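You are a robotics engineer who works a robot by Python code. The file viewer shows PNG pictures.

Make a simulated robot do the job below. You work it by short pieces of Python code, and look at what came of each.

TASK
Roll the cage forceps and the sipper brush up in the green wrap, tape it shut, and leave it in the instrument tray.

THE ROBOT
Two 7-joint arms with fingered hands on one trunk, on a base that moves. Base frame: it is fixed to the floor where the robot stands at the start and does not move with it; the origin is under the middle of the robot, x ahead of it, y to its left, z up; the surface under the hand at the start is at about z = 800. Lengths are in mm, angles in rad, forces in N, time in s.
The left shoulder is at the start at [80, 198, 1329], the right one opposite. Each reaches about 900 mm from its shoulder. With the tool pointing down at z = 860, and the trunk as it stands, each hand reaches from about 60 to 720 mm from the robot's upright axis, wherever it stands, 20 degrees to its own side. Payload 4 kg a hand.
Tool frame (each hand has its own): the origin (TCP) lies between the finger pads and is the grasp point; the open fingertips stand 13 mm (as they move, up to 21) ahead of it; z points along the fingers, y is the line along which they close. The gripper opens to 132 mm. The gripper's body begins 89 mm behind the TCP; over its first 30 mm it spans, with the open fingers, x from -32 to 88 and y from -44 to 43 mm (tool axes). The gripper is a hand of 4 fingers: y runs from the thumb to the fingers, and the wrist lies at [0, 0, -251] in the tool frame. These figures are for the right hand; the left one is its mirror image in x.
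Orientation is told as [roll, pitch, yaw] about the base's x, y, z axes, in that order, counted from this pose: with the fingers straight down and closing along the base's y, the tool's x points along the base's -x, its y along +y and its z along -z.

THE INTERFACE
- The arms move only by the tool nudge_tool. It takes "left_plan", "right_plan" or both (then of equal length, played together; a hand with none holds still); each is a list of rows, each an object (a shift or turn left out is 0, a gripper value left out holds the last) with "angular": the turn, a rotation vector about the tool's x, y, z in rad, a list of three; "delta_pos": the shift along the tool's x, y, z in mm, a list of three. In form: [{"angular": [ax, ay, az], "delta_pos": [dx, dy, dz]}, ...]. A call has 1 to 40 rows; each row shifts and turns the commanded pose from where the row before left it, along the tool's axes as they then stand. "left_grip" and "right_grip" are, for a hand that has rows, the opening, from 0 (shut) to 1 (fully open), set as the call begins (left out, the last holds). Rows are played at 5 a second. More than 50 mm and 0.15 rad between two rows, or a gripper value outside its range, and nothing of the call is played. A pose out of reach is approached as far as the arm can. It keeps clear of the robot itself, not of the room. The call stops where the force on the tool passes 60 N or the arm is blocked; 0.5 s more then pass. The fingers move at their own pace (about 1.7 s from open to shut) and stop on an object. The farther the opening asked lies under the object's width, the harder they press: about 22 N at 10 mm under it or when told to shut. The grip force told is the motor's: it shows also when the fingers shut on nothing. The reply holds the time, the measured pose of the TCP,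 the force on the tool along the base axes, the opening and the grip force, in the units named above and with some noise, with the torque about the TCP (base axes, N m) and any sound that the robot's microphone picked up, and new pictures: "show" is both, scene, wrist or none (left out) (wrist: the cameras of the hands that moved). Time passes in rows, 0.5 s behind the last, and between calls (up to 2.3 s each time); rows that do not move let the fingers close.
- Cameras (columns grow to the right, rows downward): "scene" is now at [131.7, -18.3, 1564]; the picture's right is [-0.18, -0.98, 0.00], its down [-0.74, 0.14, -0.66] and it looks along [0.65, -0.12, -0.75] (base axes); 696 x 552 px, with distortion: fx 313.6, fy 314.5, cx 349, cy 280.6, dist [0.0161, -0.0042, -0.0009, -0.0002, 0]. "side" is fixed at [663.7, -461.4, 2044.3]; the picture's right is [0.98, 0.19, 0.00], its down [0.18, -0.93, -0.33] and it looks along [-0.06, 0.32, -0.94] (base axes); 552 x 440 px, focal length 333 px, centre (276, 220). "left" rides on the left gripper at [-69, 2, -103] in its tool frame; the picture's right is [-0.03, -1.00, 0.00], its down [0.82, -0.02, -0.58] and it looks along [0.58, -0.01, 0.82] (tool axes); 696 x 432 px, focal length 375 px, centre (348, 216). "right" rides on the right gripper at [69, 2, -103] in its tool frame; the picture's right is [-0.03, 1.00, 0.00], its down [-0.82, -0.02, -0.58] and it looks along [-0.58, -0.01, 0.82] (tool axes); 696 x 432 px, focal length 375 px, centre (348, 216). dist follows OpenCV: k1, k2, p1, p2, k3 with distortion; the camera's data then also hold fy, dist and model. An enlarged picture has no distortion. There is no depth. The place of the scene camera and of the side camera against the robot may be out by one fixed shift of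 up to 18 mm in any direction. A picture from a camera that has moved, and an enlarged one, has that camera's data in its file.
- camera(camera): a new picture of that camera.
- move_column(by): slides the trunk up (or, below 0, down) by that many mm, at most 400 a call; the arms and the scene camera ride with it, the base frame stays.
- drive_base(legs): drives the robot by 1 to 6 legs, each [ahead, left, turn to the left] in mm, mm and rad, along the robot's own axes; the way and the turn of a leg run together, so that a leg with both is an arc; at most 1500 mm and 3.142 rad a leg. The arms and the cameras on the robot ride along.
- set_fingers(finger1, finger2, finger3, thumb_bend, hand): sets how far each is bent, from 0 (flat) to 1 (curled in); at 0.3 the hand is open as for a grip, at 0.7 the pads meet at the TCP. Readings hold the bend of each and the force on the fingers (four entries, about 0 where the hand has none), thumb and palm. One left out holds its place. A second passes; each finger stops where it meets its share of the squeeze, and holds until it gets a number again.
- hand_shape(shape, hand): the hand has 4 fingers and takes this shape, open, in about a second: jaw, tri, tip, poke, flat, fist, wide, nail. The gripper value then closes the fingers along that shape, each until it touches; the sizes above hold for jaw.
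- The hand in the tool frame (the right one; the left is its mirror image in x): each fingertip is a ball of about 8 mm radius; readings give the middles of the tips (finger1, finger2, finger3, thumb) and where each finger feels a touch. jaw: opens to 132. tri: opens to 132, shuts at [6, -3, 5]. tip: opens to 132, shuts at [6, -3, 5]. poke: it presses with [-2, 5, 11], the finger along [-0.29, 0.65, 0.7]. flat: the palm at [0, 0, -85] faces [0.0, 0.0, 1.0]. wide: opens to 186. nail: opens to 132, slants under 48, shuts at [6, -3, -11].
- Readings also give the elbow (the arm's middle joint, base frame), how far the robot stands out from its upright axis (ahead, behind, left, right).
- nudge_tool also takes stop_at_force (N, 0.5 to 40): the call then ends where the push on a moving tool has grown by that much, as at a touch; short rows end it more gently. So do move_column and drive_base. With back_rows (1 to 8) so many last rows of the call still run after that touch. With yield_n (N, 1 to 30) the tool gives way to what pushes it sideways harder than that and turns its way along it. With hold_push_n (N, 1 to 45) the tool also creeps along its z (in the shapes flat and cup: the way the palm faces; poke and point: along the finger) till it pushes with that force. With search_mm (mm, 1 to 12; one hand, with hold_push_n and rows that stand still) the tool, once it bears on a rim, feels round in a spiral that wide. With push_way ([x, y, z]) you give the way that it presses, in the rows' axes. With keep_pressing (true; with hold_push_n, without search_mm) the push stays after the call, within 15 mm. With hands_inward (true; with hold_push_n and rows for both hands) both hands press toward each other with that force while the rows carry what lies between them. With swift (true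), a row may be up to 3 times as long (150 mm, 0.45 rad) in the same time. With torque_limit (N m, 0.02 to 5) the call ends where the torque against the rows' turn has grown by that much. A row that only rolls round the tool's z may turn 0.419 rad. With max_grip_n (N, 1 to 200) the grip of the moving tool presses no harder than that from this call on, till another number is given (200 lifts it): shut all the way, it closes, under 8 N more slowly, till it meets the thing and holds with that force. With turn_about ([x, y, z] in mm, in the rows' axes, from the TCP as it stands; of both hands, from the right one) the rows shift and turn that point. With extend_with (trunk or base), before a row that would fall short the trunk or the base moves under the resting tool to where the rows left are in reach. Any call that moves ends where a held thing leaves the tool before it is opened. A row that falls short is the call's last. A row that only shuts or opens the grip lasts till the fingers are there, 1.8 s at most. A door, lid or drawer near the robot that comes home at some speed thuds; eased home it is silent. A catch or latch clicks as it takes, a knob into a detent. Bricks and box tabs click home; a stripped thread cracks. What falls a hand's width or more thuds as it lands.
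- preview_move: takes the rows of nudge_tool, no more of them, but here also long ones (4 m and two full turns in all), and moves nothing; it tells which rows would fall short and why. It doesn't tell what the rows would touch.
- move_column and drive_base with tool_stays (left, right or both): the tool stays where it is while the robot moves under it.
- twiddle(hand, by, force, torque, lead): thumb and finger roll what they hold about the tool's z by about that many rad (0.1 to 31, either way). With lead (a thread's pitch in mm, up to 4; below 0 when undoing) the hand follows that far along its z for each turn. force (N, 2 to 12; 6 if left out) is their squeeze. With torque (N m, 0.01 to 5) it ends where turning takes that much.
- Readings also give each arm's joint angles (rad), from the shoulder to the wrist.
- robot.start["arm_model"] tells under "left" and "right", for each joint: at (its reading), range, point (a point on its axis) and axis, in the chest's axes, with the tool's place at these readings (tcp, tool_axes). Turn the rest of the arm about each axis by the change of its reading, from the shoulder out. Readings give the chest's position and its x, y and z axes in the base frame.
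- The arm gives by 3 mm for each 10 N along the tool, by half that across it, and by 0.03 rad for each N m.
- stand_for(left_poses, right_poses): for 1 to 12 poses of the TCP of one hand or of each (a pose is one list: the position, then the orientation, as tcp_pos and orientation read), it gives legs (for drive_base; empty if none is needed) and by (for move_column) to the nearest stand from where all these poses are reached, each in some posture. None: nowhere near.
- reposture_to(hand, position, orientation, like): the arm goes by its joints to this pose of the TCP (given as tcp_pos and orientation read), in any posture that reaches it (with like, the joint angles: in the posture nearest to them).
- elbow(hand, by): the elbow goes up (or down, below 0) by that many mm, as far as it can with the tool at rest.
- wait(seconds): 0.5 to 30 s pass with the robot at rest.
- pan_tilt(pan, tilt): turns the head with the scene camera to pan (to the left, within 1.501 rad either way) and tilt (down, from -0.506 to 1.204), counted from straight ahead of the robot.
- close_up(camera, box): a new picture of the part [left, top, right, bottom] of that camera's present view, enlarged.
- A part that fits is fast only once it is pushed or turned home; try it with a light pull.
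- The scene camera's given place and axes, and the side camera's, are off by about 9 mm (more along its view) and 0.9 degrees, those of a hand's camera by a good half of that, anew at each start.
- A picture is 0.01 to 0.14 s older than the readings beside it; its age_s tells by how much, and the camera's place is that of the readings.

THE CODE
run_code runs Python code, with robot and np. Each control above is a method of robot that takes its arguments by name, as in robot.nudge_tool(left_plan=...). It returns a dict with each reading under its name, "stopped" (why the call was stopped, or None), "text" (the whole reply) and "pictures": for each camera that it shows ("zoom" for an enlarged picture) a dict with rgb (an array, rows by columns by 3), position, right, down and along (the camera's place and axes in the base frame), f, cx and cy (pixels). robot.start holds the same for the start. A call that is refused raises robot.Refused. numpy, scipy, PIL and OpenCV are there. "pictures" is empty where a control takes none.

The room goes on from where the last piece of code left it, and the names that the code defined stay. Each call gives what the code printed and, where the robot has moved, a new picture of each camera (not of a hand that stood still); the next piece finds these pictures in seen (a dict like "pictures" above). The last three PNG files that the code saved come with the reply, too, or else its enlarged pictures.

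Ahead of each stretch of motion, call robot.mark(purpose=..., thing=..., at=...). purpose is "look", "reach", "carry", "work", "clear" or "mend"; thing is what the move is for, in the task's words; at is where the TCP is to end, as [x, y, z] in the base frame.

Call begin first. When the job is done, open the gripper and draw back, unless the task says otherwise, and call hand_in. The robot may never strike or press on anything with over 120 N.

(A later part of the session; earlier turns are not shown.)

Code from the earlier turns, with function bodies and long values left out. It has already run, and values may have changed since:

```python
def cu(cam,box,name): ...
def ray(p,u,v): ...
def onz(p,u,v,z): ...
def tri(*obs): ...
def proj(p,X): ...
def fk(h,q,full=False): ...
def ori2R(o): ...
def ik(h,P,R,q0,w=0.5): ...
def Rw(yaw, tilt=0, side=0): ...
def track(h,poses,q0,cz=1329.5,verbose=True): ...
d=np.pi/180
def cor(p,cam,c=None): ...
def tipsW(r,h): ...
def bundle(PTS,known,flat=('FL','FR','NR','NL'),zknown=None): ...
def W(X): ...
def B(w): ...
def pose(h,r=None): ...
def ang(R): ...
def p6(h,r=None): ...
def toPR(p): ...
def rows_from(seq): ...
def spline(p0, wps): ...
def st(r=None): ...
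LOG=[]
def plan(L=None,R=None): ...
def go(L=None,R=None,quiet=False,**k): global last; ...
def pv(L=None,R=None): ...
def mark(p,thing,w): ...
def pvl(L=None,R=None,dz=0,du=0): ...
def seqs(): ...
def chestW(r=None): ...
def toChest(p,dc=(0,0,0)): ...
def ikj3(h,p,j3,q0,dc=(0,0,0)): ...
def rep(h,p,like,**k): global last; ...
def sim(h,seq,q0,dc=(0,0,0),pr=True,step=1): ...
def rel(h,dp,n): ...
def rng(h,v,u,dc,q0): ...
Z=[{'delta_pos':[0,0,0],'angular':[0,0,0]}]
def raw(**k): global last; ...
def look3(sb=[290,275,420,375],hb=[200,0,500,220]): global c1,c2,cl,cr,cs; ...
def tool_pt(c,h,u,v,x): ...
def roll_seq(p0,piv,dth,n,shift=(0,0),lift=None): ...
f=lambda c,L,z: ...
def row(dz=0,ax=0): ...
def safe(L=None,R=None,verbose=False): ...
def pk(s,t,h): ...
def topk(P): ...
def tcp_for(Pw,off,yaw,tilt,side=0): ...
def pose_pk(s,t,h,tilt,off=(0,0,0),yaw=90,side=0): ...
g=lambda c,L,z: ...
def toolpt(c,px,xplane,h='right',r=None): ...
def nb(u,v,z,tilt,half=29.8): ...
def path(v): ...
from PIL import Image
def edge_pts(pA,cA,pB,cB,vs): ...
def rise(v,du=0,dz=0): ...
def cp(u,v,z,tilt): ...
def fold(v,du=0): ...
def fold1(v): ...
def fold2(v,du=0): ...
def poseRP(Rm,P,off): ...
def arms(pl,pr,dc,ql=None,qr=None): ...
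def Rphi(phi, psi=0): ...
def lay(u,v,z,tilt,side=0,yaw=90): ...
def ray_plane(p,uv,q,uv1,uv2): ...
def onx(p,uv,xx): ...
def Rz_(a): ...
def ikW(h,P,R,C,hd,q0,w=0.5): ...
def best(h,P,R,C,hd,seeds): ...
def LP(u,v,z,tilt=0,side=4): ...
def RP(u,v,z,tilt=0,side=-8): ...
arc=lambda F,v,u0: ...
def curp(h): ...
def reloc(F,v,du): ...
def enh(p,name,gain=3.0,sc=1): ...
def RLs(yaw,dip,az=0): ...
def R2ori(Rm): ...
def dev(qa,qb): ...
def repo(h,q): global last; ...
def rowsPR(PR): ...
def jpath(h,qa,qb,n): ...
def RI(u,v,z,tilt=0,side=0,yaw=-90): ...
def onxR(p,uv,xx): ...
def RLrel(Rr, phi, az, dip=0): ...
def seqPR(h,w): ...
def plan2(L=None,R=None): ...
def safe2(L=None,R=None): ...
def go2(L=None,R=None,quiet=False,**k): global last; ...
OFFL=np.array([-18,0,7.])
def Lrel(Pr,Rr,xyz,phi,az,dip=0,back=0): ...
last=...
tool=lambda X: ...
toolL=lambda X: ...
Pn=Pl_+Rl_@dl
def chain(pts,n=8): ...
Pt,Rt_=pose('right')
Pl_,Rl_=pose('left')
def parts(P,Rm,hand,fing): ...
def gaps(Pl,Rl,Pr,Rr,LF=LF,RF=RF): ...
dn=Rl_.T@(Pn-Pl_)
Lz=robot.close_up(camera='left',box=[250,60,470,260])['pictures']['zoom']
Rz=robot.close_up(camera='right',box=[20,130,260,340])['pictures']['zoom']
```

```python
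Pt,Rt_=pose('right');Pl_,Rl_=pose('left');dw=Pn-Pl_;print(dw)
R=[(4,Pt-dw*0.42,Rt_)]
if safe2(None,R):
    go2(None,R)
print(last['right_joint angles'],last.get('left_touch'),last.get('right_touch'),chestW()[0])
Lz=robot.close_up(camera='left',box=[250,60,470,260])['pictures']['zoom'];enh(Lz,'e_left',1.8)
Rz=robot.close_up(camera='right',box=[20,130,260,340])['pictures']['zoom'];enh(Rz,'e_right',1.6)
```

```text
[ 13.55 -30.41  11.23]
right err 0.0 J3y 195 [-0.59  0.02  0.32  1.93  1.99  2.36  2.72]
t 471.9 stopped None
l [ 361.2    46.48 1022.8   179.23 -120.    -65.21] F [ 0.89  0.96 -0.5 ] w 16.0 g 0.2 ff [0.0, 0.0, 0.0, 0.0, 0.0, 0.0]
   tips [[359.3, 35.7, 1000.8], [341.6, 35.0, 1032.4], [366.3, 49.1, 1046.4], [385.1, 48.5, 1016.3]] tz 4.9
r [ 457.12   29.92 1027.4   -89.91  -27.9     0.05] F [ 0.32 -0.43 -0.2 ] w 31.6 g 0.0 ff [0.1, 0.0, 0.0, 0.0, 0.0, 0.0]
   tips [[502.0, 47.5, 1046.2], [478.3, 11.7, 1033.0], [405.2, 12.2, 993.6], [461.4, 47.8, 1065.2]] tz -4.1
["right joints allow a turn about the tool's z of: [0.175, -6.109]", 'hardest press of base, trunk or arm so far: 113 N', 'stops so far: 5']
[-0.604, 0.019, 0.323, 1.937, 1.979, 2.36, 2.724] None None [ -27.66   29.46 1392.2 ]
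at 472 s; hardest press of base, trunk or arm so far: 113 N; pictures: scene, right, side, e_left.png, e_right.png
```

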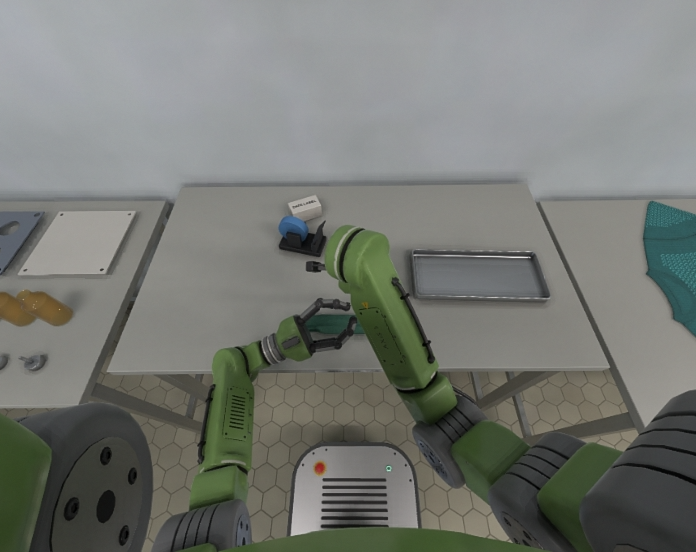

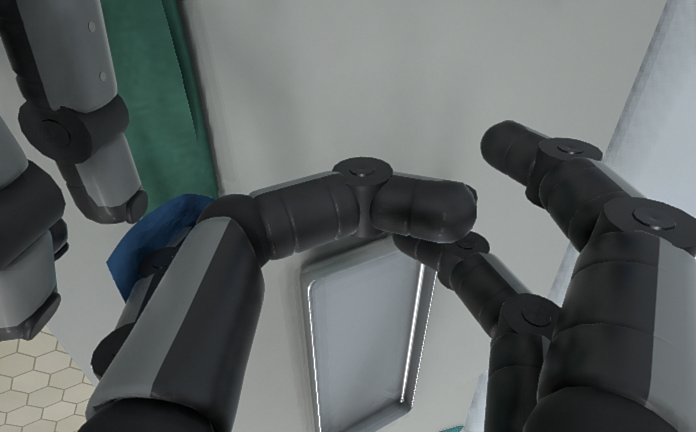

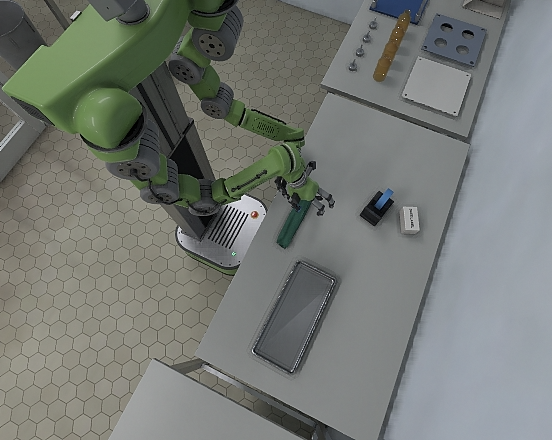

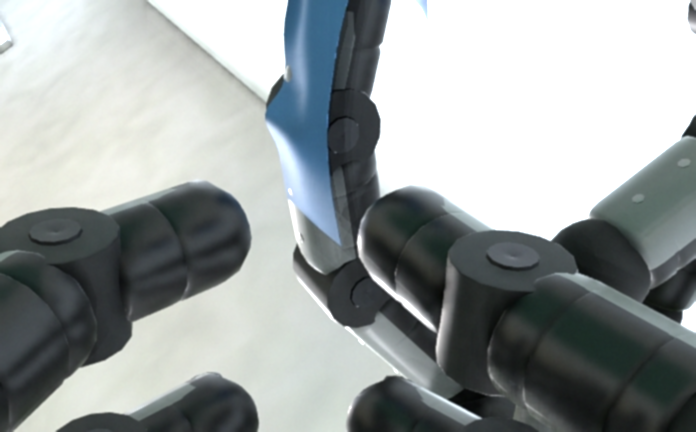

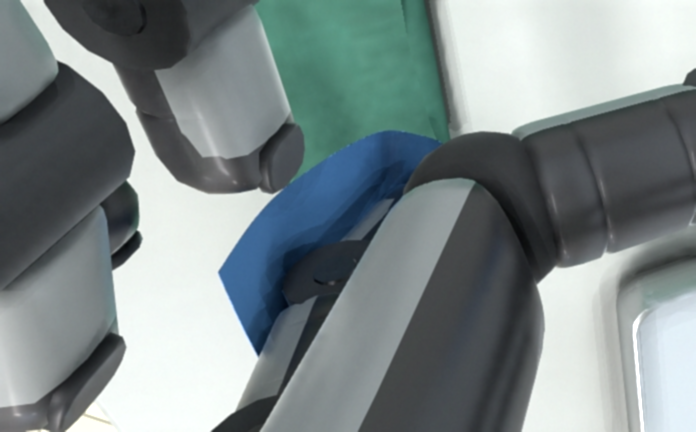

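```python
mark('mend','tape',pose('left')[0])
last=robot.elbow(hand='left',by=-32);LOG.append(last);st()
q=np.array(last['left_joint angles']);print(q,[p.round(0).tolist() for p in fk('left',q,True)[2][2:5]])
Lz=robot.close_up(camera='left',box=[250,60,470,260])['pictures']['zoom'];enh(Lz,'e_left',1.8)
Rz=robot.close_up(camera='right',box=[20,130,260,340])['pictures']['zoom'];enh(Rz,'e_right',1.6)
```

```text
t 473.2 stopped None
l [ 361.13   46.35 1022.9   179.1  -119.88  -65.11] F [-0.37  0.21  0.4 ] w 16.0 g 0.0 ff [0.1, 0.0, 0.0, 0.1, 0.1, 0.1]
   tips [[359.2, 35.5, 1000.9], [341.6, 34.9, 1032.5], [366.2, 49.0, 1046.5], [385.0, 48.4, 1016.4]] tz 4.9
r [ 457.17   29.73 1027.5   -89.91  -27.79    0.05] F [ 0.41  0.42 -0.2 ] w 30.7 g 0.1 ff [0.0, 0.0, 0.1, 0.1, 0.1, 0.0]
   tips [[502.1, 47.3, 1046.2], [478.3, 11.5, 1033.1], [405.2, 12.0, 993.8], [461.2, 47.4, 1064.9]] tz -4.1
['hardest press of base, trunk or arm so far: 113 N', 'stops so far: 5']
[ 0.22 -0.65  0.69  1.25  2.37 -1.78  2.88] [[-23.0, 176.0, -134.0], [19.0, 185.0, -300.0], [101.0, 203.0, -361.0]]
at 473 s; hardest press of base, trunk or arm so far: 113 N; pictures: scene, side, e_left.png, e_right.png
```

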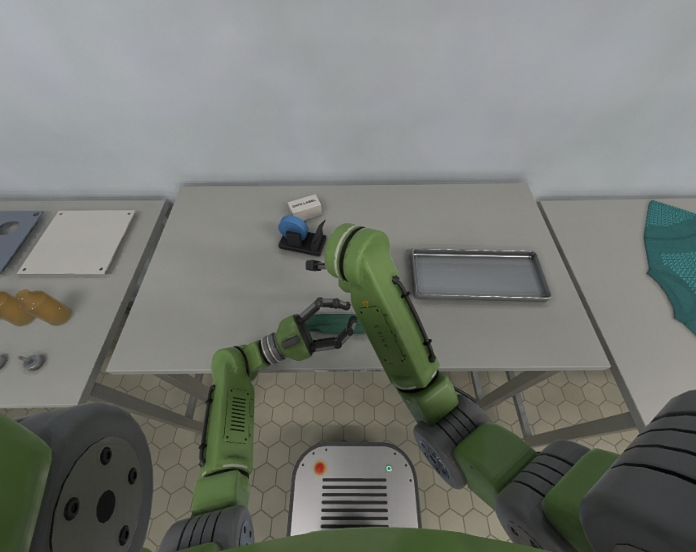

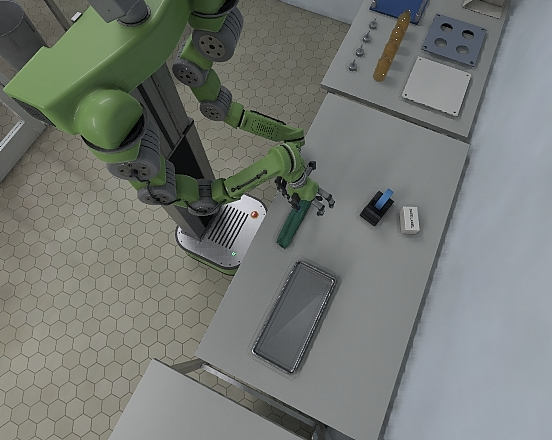

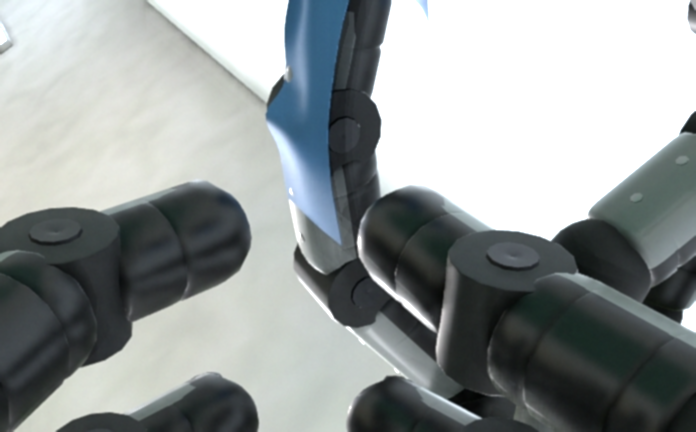

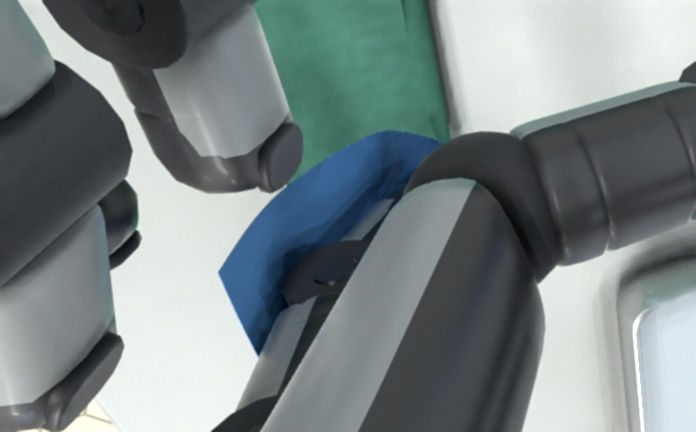

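```python
Lzk,Rzk=cor(Lz,'left'),cor(Rz,'right')
Pt,Rt_=pose('right');Pl_,Rl_=pose('left')
for nm,a,b in (('corner',(340,247),(219,271)),('f3 knuckle cap',(343,133),(330,270))):
    x,e=tri((Lzk,*a),(Rzk,*b));print(nm,'R',tool(x),'L',toolL(x),e)
xc=toolL(tri((Lzk,340,247),(Rzk,219,271))[0])
dl=np.array([xc[0]+11.4,xc[1]+4.5,xc[2]-1.0]);print('left to go',dl)
go2([(3,Pl_+Rl_@(dl*[0.7,1,0.4]),Rl_)],None)
print(last['left_joint angles'],last.get('left_touch'),last.get('right_touch'))
Lz=robot.close_up(camera='left',box=[250,60,470,260])['pictures']['zoom'];enh(Lz,'e_left',1.8)
Rz=robot.close_up(camera='right',box=[20,130,260,340])['pictures']['zoom'];enh(Rz,'e_right',1.6)
```

```text
corner R [  0.9 -72.9 -30.5] L [-10.8  -5.7  20.3] [0.8, 0.8]
f3 knuckle cap R [-11.9 -66.4 -16.3] L [-25.2  -5.5  34.3] [0.0, 0.0]
left to go [ 0.6 -1.2 19.3]
t 474.3 stopped None
l [ 364.89   41.86 1024.1   179.23 -120.    -65.21] F [ 0.31  0.8  -0.7 ] w 16.0 g 0.1 ff [0.0, 0.1, 0.1, 0.0, 0.1, 0.0]
   tips [[363.0, 31.0, 1002.1], [345.3, 30.4, 1033.7], [370.0, 44.5, 1047.7], [388.8, 43.8, 1017.6]] tz 4.9
r [ 457.17   29.73 1027.4   -89.96  -27.79    0.15] F [-0.03  0.1   0.8 ] w 29.5 g 0.0 ff [0.0, 0.1, 0.0, 0.0, 0.0, 0.0]
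   tips [[502.1, 47.3, 1046.2], [478.3, 11.5, 1033.0], [405.2, 12.1, 993.6], [461.7, 47.5, 1062.9]] tz -3.6
["left joints allow a turn about the tool's z of: [5.934, 0.0]", 'hardest press of base, trunk or arm so far: 113 N', 'stops so far: 5']
[0.188, -0.649, 0.696, 1.25, 2.365, -1.744, 2.869] None None
at 474 s; hardest press of base, trunk or arm so far: 113 N; pictures: scene, left, side, e_left.png, e_right.png
```

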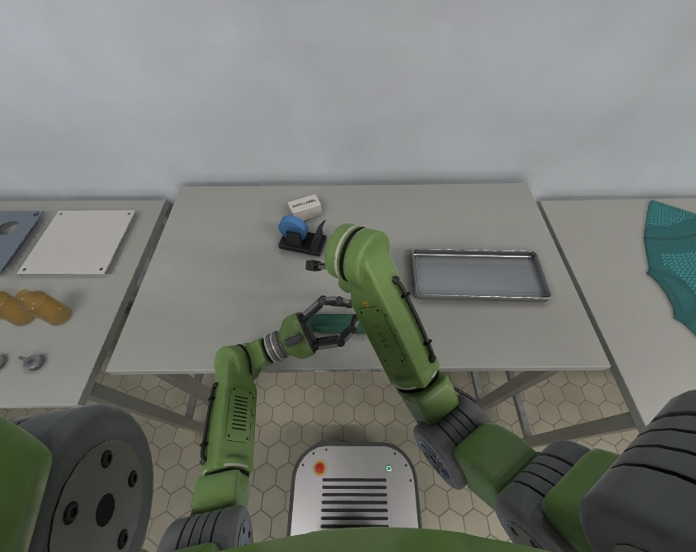

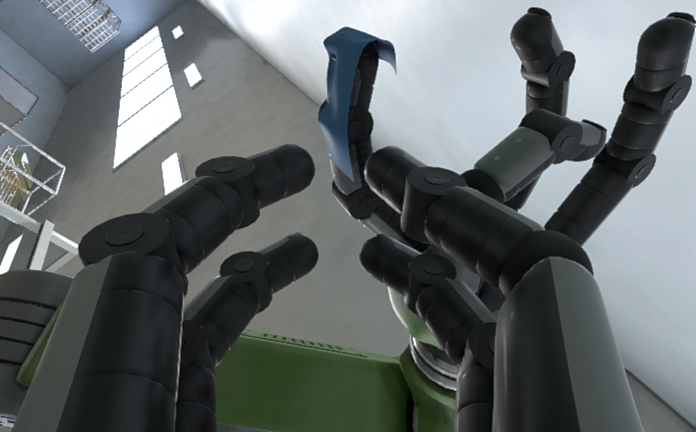

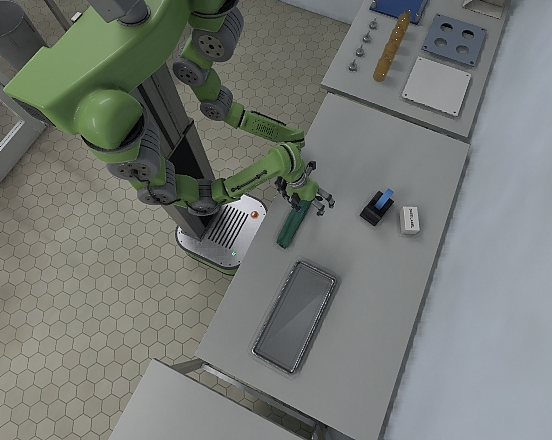

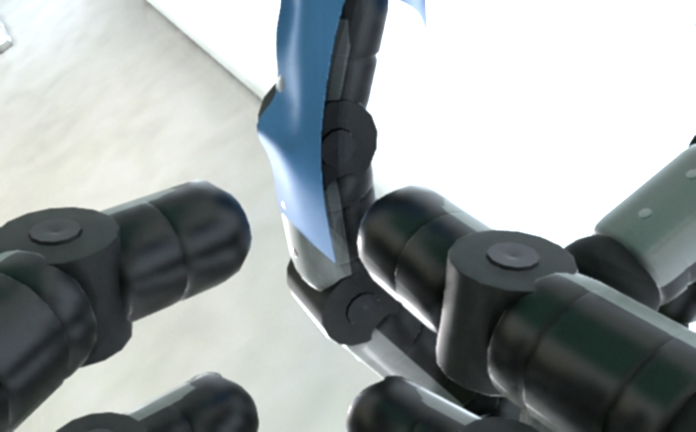

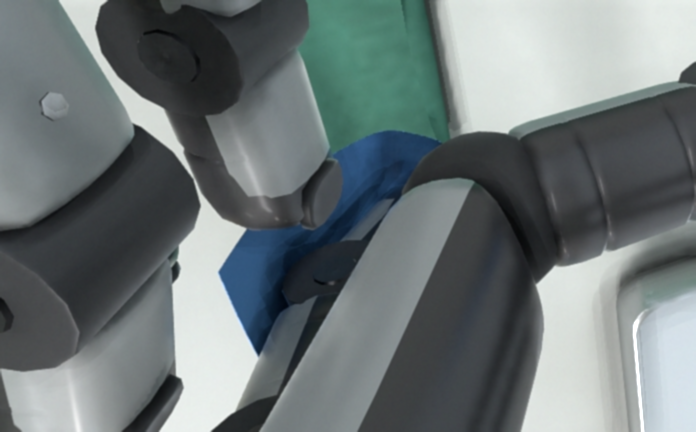

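```python
Lzk,Rzk=cor(Lz,'left'),cor(Rz,'right')
Pt,Rt_=pose('right');Pl_,Rl_=pose('left')
for nm,a,b in (('corner',(333,263),(219,271)),('f3 knuckle cap',(337,149),(330,270))):
    x,e=tri((Lzk,*a),(Rzk,*b));print(nm,'R',tool(x),'L',toolL(x),e)
tl_=tipsW(last,'left');print('S ball in right zoom',proj(Rzk,tl_[3]).round(0),'in left zoom',proj(Lzk,tl_[3]).round(0),'M',proj(Lzk,tl_[0]).round(0))
Sz=robot.close_up(camera='scene',box=[325,280,385,330])['pictures']['zoom'];enh(Sz,'e_scene',1.6)
```

```text
corner R [  0.3 -73.3 -29.6] L [-10.9  -3.5  14.9] [0.4, 0.4]
f3 knuckle cap R [-12.2 -66.7 -16. ] L [-24.8  -3.6  28.7] [0.1, 0.1]
S ball in right zoom [257. 162.] in left zoom [422. 255.] M [206. 254.]
at 474 s; hardest press of base, trunk or arm so far: 113 N; pictures: e_scene.png
```

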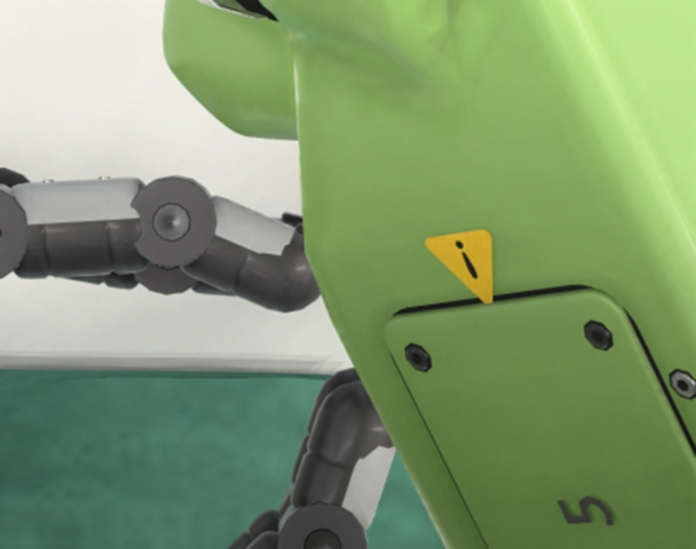

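```python
go2([(4,Pl_+Rl_@np.array([0.5,0,13.]),Rl_)],None,stop_at_force=3.5)
print(last['left_joint angles'],last.get('left_touch'),last.get('right_touch'))
Lz=robot.close_up(camera='left',box=[250,60,470,260])['pictures']['zoom'];enh(Lz,'e_left',1.8)
Rz=robot.close_up(camera='right',box=[20,130,260,340])['pictures']['zoom'];enh(Rz,'e_right',1.6)
```

```text
t 475.6 stopped None
l [ 367.92   28.7  1027.4   179.23 -120.    -65.21] F [0.46 0.22 0.7 ] w 16.0 g 0.1 ff [0.1, 0.0, 0.1, 0.0, 0.0, 0.1]
   tips [[366.0, 17.9, 1005.4], [348.3, 17.2, 1037.0], [373.0, 31.4, 1051.0], [391.8, 30.7, 1020.9]] tz 4.9
r [ 457.07   29.71 1027.5   -89.96  -27.9     0.15] F [ 1.14 -0.01 -0.4 ] w 30.5 g 0.1 ff [0.0, 0.0, 0.1, 0.0, 0.0, 0.1]
   tips [[502.0, 47.2, 1046.3], [478.2, 11.4, 1033.1], [405.2, 12.1, 993.6], [461.8, 47.2, 1065.1]] tz -4.0
["left joints allow a turn about the tool's z of: [5.934, -0.175]", 'hardest press of base, trunk or arm so far: 113 N', 'stops so far: 5']
[0.133, -0.649, 0.702, 1.255, 2.347, -1.67, 2.834] None None
at 476 s; hardest press of base, trunk or arm so far: 113 N; pictures: scene, left, side, e_left.png, e_right.png
```

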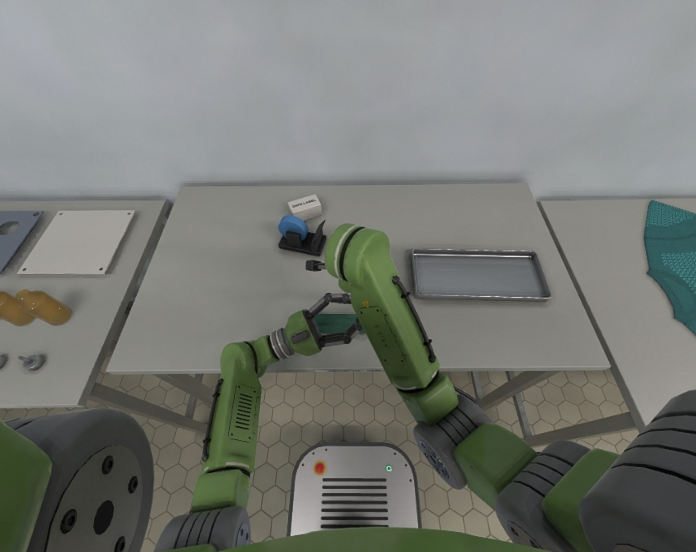

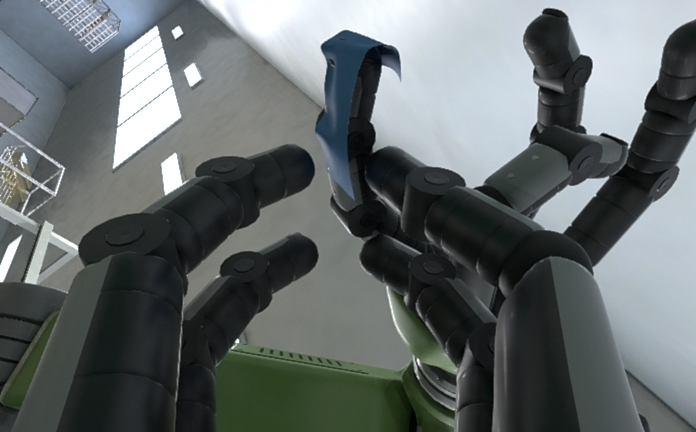

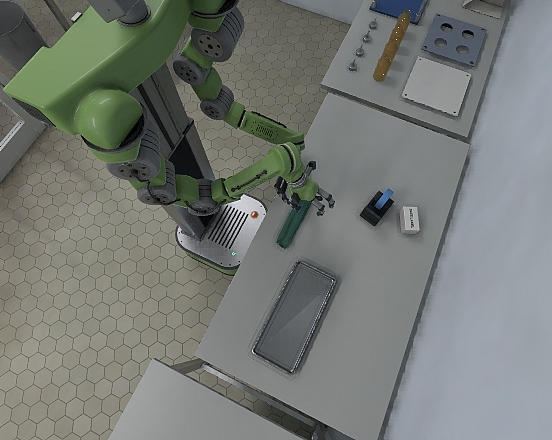

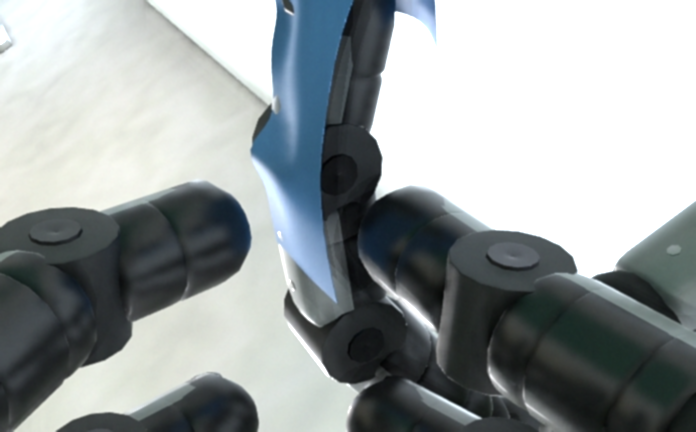

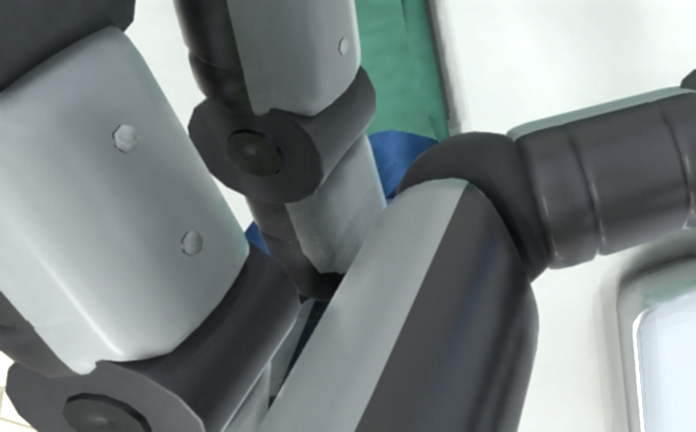

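```python
Lzk=cor(Lz,'left');Pl_,Rl_=pose('left')
def onxL(p,uv,xx):
    o,dd=ray(p,*uv);a=Rl_.T@(W(o)-Pl_);b=Rl_.T@(W(o+dd)-W(o));return (a+b*(xx-a[0])/b[0]).round(1)
print('corner',[onxL(Lzk,(336,304),x) for x in (-9,-11,-13)],'cap',onxL(Lzk,(339,173),-25))
raw(left_plan=[row(1.0)]*2,)
print(last.get('left_touch'),last.get('right_touch'))
raw(left_plan=Z*5,left_grip=0,max_grip_n=12)
t=W(tipsW(last,'left'));print(np.linalg.norm(t[0]-t[3]).round(1),np.linalg.norm(t[1]-t[2]).round(1),last.get('left_touch'),last.get('right_touch'),last['right_fingertips'])
Lz=robot.close_up(camera='left',box=[250,30,470,260])['pictures']['zoom'];enh(Lz,'e_left',1.8)
Rz=robot.close_up(camera='right',box=[20,130,260,340])['pictures']['zoom'];enh(Rz,'e_right',1.6)
```

```text
corner [array([-9. , -5.1,  3.4]), array([-11. ,  -5. ,   0.4]), array([-13. ,  -4.8,  -2.6])] cap [-25.   -5.3  17. ]
t 477.2 stopped None
l [ 368.91   25.34 1025.8   179.3  -120.18  -65.2 ] F [-0.3   1.16  0.3 ] w 15.6 g 0.0 ff [0.1, 0.0, 0.0, 0.0, 0.0, 0.0]
   tips [[367.0, 14.5, 1003.8], [349.3, 13.9, 1035.4], [374.5, 26.4, 1049.5], [392.8, 27.3, 1019.3]] tz 5.4
r [ 457.22   29.54 1027.4   -89.73  -27.79    0.21] F [ 0.13 -0.48 -1.2 ] w 29.7 g 0.1 ff [0.1, 0.1, 0.1, 0.0, 0.0, 0.0]
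   tips [[502.1, 47.3, 1046.1], [478.5, 11.4, 1033.0], [405.4, 11.7, 993.7], [462.0, 47.7, 1064.8]] tz -4.0
["left joints allow a turn about the tool's z of: [5.76, -0.175]", 'hardest press of base, trunk or arm so far: 113 N', 'stops so far: 5']
[None, None, [14.3, -15.6, 14.4], None] [None, None, [-9.9, -58.4, -54.5], None]
t 479.1 stopped None
l [ 368.83   25.63 1025.6   179.09 -119.93  -65.28] F [-0.21  1.6   0.6 ] w 0.0 g 4.6 ff [0.0, 0.0, 0.0, 0.0, 0.0, 0.1]
   tips [[375.1, 17.2, 1008.1], [357.8, 18.5, 1040.4], [367.2, 22.9, 1045.5], [385.7, 23.1, 1014.9]] tz 6.0
r [ 455.23   30.05 1027.1   -89.5   -27.9     0.13] F [ 1.03 -3.55  0.4 ] w 30.6 g 0.1 ff [0.1, 0.1, 0.0, 0.0, 0.0, 0.1]
   tips [[500.0, 48.0, 1045.9], [476.5, 11.9, 1032.8], [403.9, 11.6, 994.4], [459.7, 48.3, 1064.0]] tz -4.1
["left joints allow a turn about the tool's z of: [5.76, -0.175]", 'hardest press of base, trunk or arm so far: 113 N', 'stops so far: 5']
13.9 11.6 [None, None, None, [-15.2, -7.6, 15.1]] [None, None, [-12.2, -61.8, -26.1], None] [[17.5, 48.5, 4.4], [-18.3, 21.3, 4.9], [-17.9, -60.8, 4.9], [18.1, 21.4, -30.5]]
at 479 s; hardest press of base, trunk or arm so far: 113 N; pictures: scene, left, side, e_left.png, e_right.png
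```

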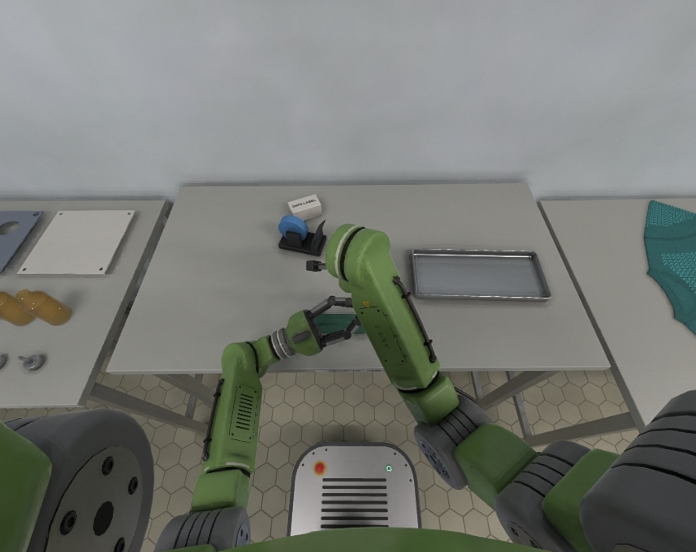

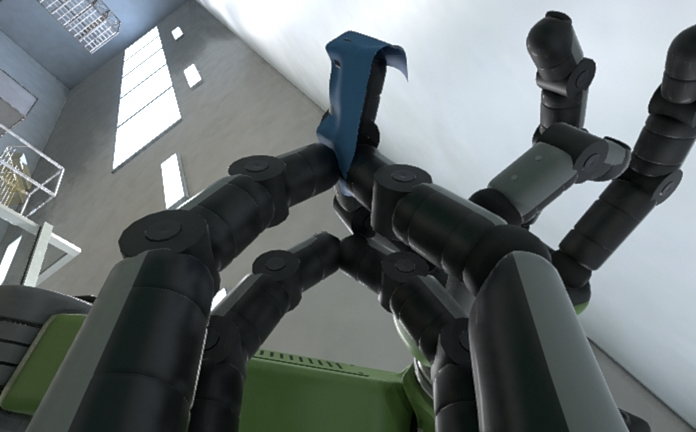

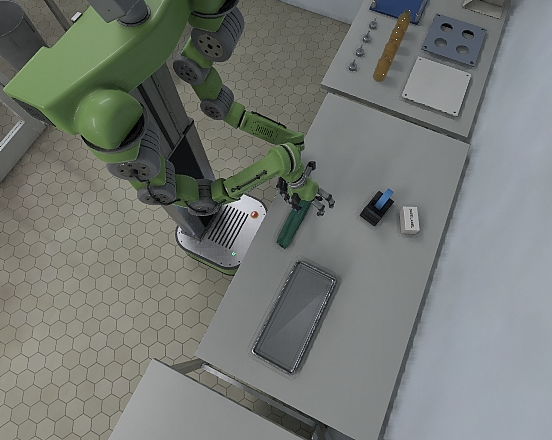

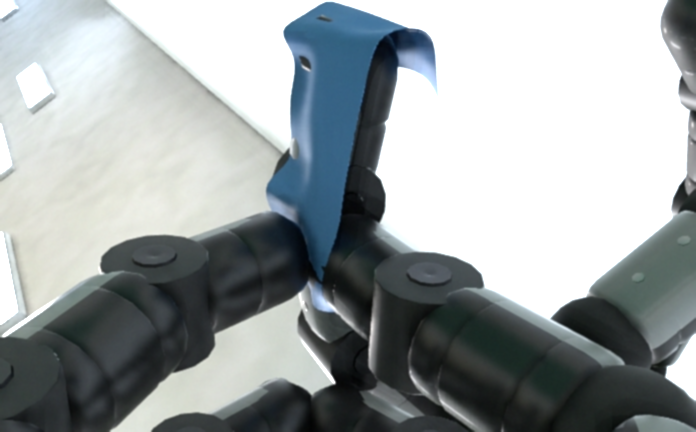

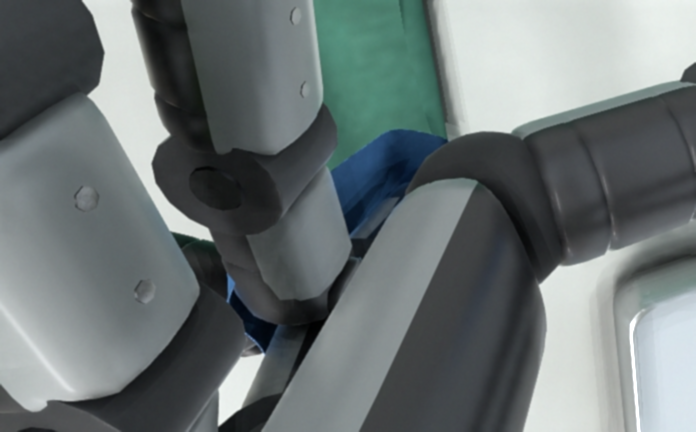

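```python
def pinchL():
    P,R=pose('left');return P+R@OFFL
def relL():
    Pt,Rt=pose('right');return Rt.T@(pinchL()-Pt)
print(pinchL(),relL())
def both(rows,PL,xyz,phi,az,tilt,dip=0,side=0):
    Rr=Rw(-90*d,tilt*d,side*d);Rl=RLrel(Rr,phi,az,dip);PL=np.array(PL,float)
    return (rows,PL-Rl@OFFL,Rl),(rows,PL-Rr@np.array(xyz,float),Rr)
p0=pinchL();r0=relL()
w=[both(2,p0+[1,0,0],r0+[2,-3,1],12,25,-28),both(5,p0+[5,2,-2],(-2,-86,-14),45,22,-28),both(7,p0+[12,4,-6],(-1,-95,3),90,15,-27)]
L=[a for a,b in w];R=[b for a,b in w]
ok=safe2(L,R);print(ok,[np.round(x[1]) for x in R])
if ok:
    mark('mend','tape, peeled off the finger',L[-1][1])
    go2(L,R,stop_at_force=7)
    print(relL(),last['left_joint angles'])
    t=W(tipsW(last,'left'));print(np.linalg.norm(t[0]-t[3]).round(1),np.linalg.norm(t[1]-t[2]).round(1),last.get('left_touch'),last.get('right_touch'))
    Lz=robot.close_up(camera='left',box=[230,0,500,260])['pictures']['zoom'];enh(Lz,'e_left',1.8)
    Rz=robot.close_up(camera='right',box=[0,110,260,340])['pictures']['zoom'];enh(Rz,'e_right',1.6)
```

```text
[ 380.57   19.39 1011.59] [ -9.97 -73.32 -21.26]
left err 0.0 J3y 186 [ 0.13 -0.02  0.36  0.88  2.62 -2.4   1.7 ]
right err 0.0 J3y 194 [-0.55  0.03  0.49  1.8   1.95  2.44  2.62]
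True [array([ 458.,   27., 1030.]), array([ 468.,   23., 1038.]), array([ 476.,   24., 1051.])]
t 481.1 stopped stopped in row 8 (left hand): the arm was blocked; the commanded pose is now the measured one
l [ 368.43   26.76 1018.1   179.47 -154.13  -67.03] F [-0.9   0.28 -0.2 ] w 0.0 g 6.0 ff [0.0, 0.0, 0.0, 0.1, 0.0, 0.0]
   tips [[383.3, 18.4, 1006.9], [350.9, 19.7, 1024.0], [356.8, 24.1, 1033.7], [389.1, 23.5, 1017.7]] tz 6.1
r [ 465.63   23.47 1035.8   -90.29  -27.9    -0.09] F [-0.54  0.48  0.2 ] w 31.9 g 0.0 ff [0.0, 0.1, 0.0, 0.1, 0.0, 0.1]
   tips [[510.6, 40.7, 1054.6], [486.7, 5.1, 1041.4], [414.1, 5.9, 1003.6], [469.6, 42.3, 1073.8]] tz -4.5
["left joints allow a turn about the tool's z of: [5.411, -0.698]", "right joints allow a turn about the tool's z of: [0.349, -6.109]", 'the left wrist leant on something, up to 15 N', 'hardest press of base, trunk or arm so far: 113 N', 'stops so far: 6', 'stopped in row 8 (left hand): the arm was blocked; the commanded pose is now the measured one']
[ -3.52 -81.2  -17.03] [0.12, -0.358, 0.517, 1.052, 2.595, -2.012, 2.356]
13.3 12.2 None None
at 481 s; hardest press of base, trunk or arm so far: 113 N; pictures: scene, right, left, side, e_left.png, e_right.png
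```

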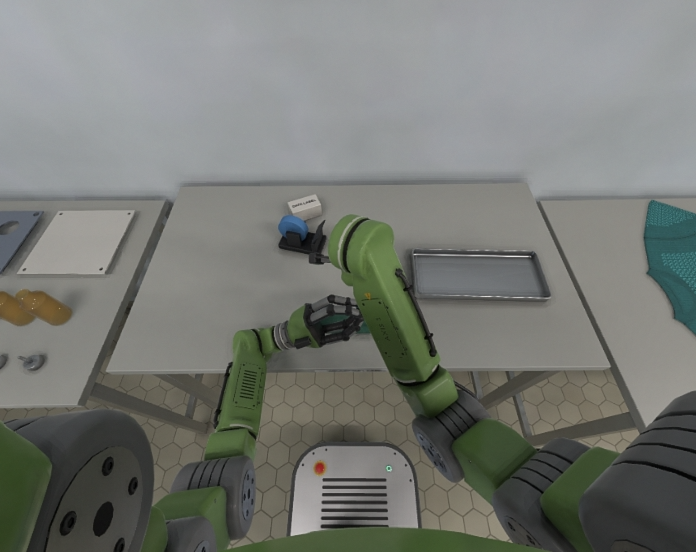

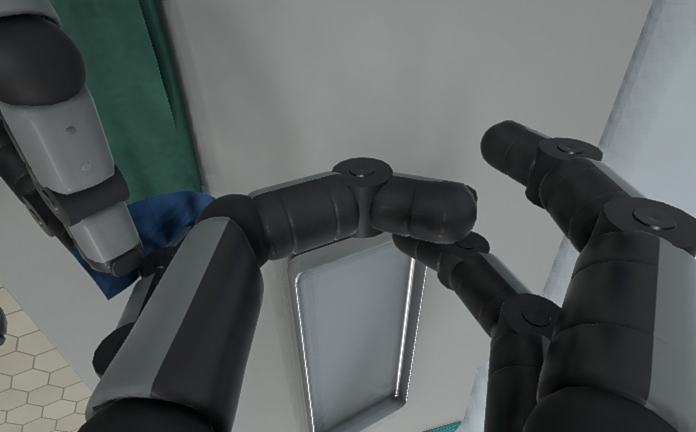

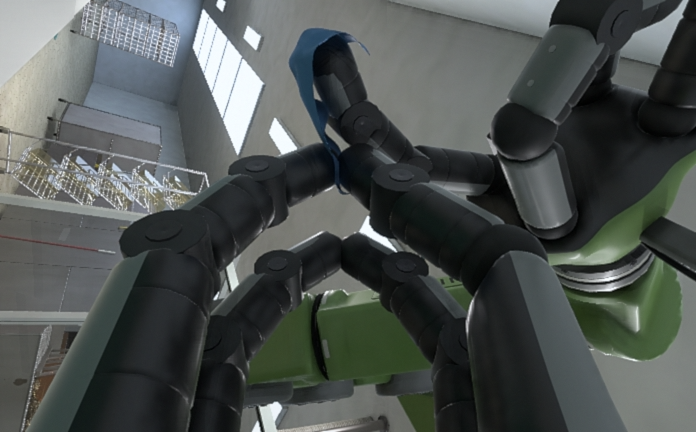

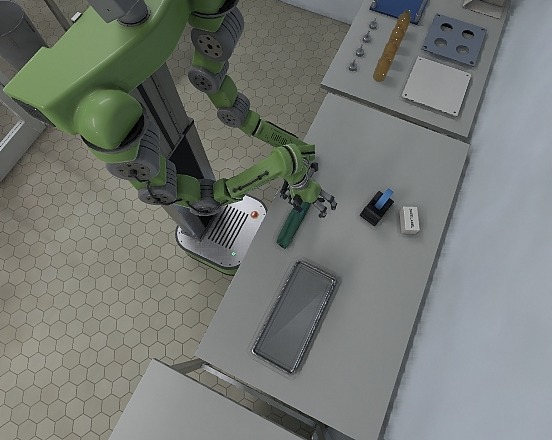

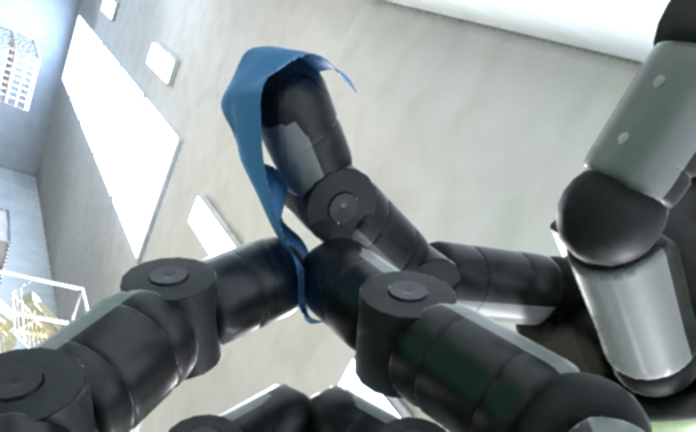

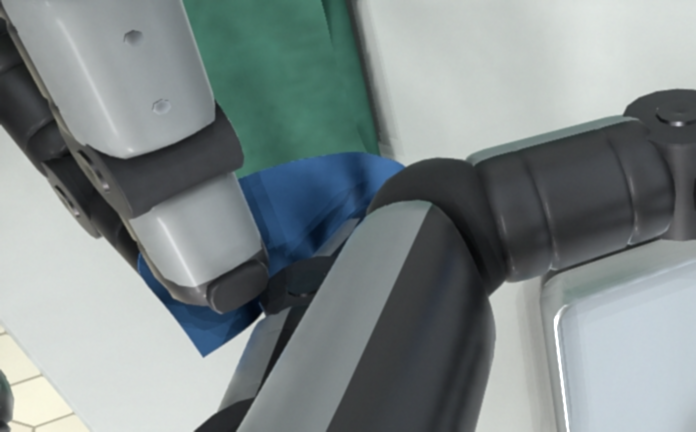

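```python
def RLw(psi,az,dip):
    z=np.array([np.sin(az*d)*np.cos(dip*d),-np.cos(az*d)*np.cos(dip*d),-np.sin(dip*d)]);t=np.array([np.sin(psi*d),0,-np.cos(psi*d)]);t=t-z*(t@z);t/=np.linalg.norm(t)
    return np.c_[-t,np.cross(z,-t),z]
def both(rows,PL,xyz,psi,az,dip,tilt,side=0):
    Rr=Rw(-90*d,tilt*d,side*d);Rl=RLw(psi,az,dip);PL=np.array(PL,float)
    return (rows,PL-Rl@OFFL,Rl),(rows,PL-Rr@np.array(xyz,float),Rr)
def lowest(h,w):
    C,Rc=chestW();q=np.array(last[h+'_joint angles']);out=[]
    for P,Rr in seqPR(h,w):
        q,e=ik(h,Rc.T@(P-C),Rc.T@Rr,q,w=2);pts=[Rc@p+C for p in fk(h,q,True)[2][4:]];out.append(min(p[2] for p in pts))
    return np.round(out)
Pl_,Rl_=pose('left');p0=pinchL();print(p0,relL(),Rl_[:,2],-Rl_[:,0])
C,Rc=chestW();print([(Rc@p+C).round(0) for p in fk('left',np.array(last['left_joint angles']),True)[2][4:]])
w=[both(4,p0+[3,0,2],(-2,-86,-13),76,10,-6,-28),both(7,p0+[12,2,0],(0,-95,3),118,6,4,-27)]
L=[a for a,b in w];R=[b for a,b in w]
ok=safe2(L,R);lo=lowest('left',L);print(ok,lo)
if ok and lo[-1]>975:
    go2(L,R,stop_at_force=7)
    print(relL(),last['left_joint angles'])
    t=W(tipsW(last,'left'));print(np.linalg.norm(t[0]-t[3]).round(1),np.linalg.norm(t[1]-t[2]).round(1),last.get('left_touch'),last.get('right_touch'))
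    Lz=robot.close_up(camera='left',box=[230,0,500,260])['pictures']['zoom'];enh(Lz,'e_left',1.8)
    Rz=robot.close_up(camera='right',box=[0,110,260,340])['pictures']['zoom'];enh(Rz,'e_right',1.6)
```

```text
[ 385.88   20.38 1012.84] [ -3.52 -81.2  -17.03] [ 0.17 -0.92  0.35] [ 0.9   0.   -0.43]
[array([ 129.,  236., 1004.]), array([322., 260., 931.]), array([334., 195., 956.])]
left err 0.0 J3y 186 [ 0.16 -0.37  0.58  1.3   2.15 -1.99  1.67]
right err 0.0 J3y 193 [-0.54  0.05  0.5   1.78  1.94  2.46  2.59]
True [ 930.  945.  961.  977.  992.  997. 1002. 1006. 1011. 1014. 1016. 1017.]
t 483.8 stopped None
l [ 382.71   29.47 1006.     26.27  -54.61  -82.7 ] F [-0.12  0.07  0.2 ] w 0.0 g 5.4 ff [0.0, 0.0, 0.0, 0.0, 0.0, 0.0]
   tips [[402.5, 25.0, 1008.3], [369.4, 23.4, 992.7], [364.8, 21.7, 1003.8], [396.8, 23.4, 1020.2]] tz 6.1
r [ 481.39   22.11 1058.4   -90.01  -27.33   -0.01] F [-0.34  0.12  0.  ] w 31.1 g 0.0 ff [0.0, 0.1, 0.1, 0.0, 0.1, 0.0]
   tips [[526.5, 39.6, 1076.8], [502.6, 3.8, 1063.8], [429.7, 4.2, 1026.7], [485.9, 40.0, 1095.0]] tz -4.2
["left joints allow a turn about the tool's z of: [4.712, -1.396]", "right joints allow a turn about the tool's z of: [0.524, -5.934]", 'hardest press of base, trunk or arm so far: 113 N', 'stops so far: 6']
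[  1.41 -93.35   1.66] [0.168, -0.386, 0.588, 1.318, 2.154, -1.998, 1.676]
13.3 12.2 None None
at 484 s; hardest press of base, trunk or arm so far: 113 N; pictures: scene, right, left, side, e_left.png, e_right.png
```

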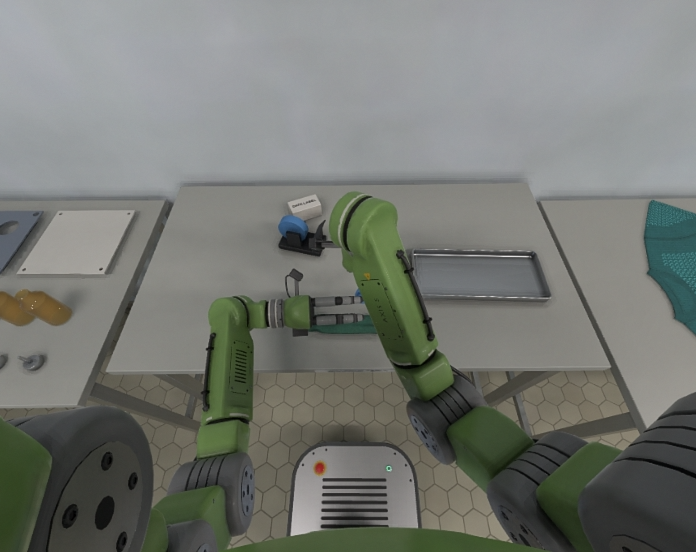

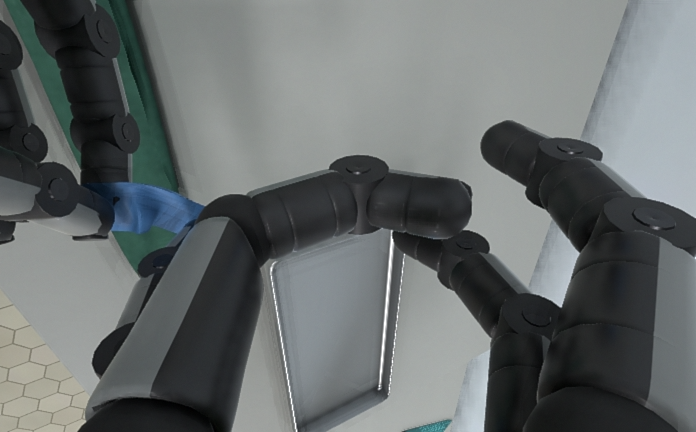

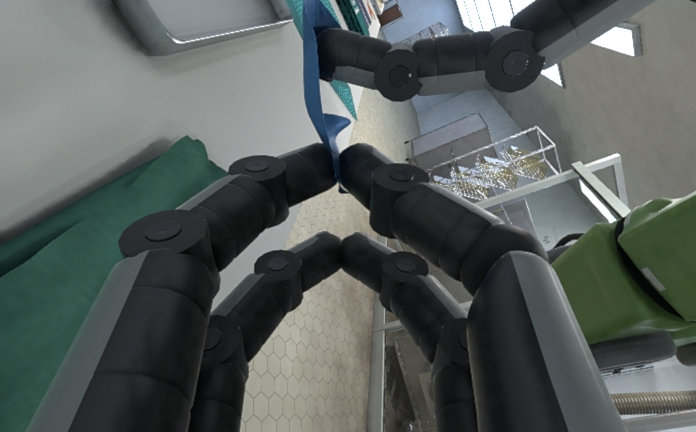

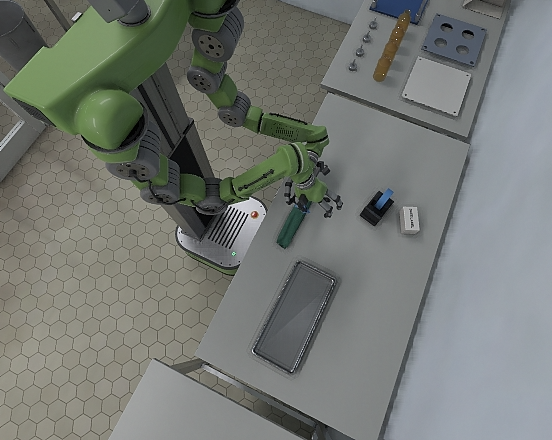

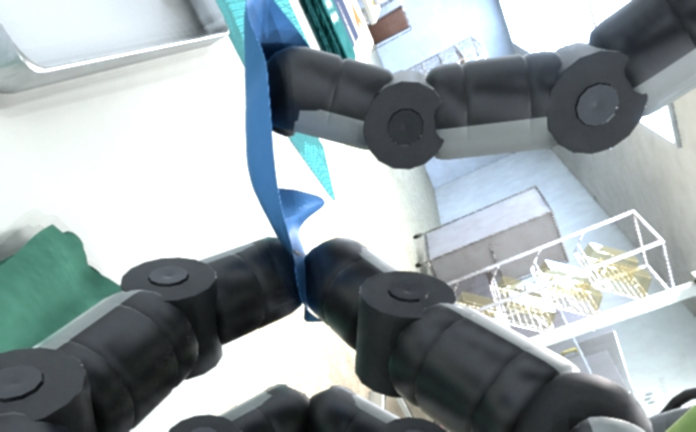

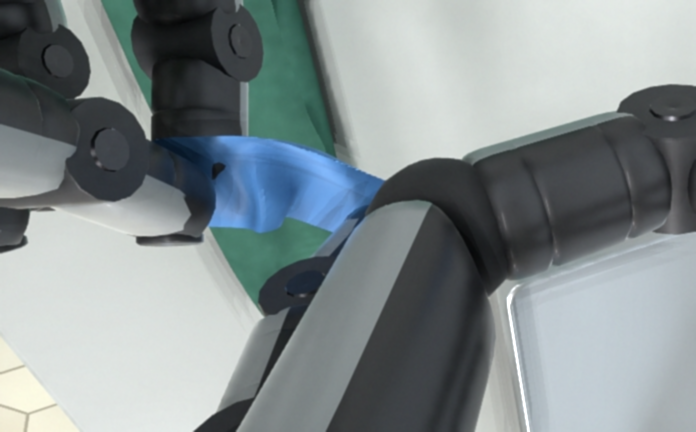

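```python
import inspect
pics={}
for c in ['scene','side','left','right']:
    pics[c]=robot.camera(camera=c)['pictures'][c]
im=Image.new('RGB',(1392,984))
im.paste(Image.fromarray(pics['scene']['rgb']),(0,0));im.paste(Image.fromarray(pics['side']['rgb']),(696,0))
im.paste(Image.fromarray(pics['left']['rgb']),(0,552));im.paste(Image.fromarray(pics['right']['rgb']),(696,552))
im.save('all.png')
st()
```

```text
t 483.8 stopped None
l [ 382.71   29.47 1006.     26.27  -54.61  -82.7 ] F [-0.12  0.07  0.2 ] w 0.0 g 5.4 ff [0.0, 0.0, 0.0, 0.0, 0.0, 0.0]
   tips [[402.5, 25.0, 1008.3], [369.4, 23.4, 992.7], [364.8, 21.7, 1003.8], [396.8, 23.4, 1020.2]] tz 6.1
r [ 481.39   22.11 1058.4   -90.01  -27.33   -0.01] F [-0.34  0.12  0.  ] w 31.1 g 0.0 ff [0.0, 0.1, 0.1, 0.0, 0.1, 0.0]
   tips [[526.5, 39.6, 1076.8], [502.6, 3.8, 1063.8], [429.7, 4.2, 1026.7], [485.9, 40.0, 1095.0]] tz -4.2
["left joints allow a turn about the tool's z of: [4.712, -1.396]", "right joints allow a turn about the tool's z of: [0.524, -5.934]", 'hardest press of base, trunk or arm so far: 113 N', 'stops so far: 6']
at 484 s; hardest press of base, trunk or arm so far: 113 N; pictures: all.png
```

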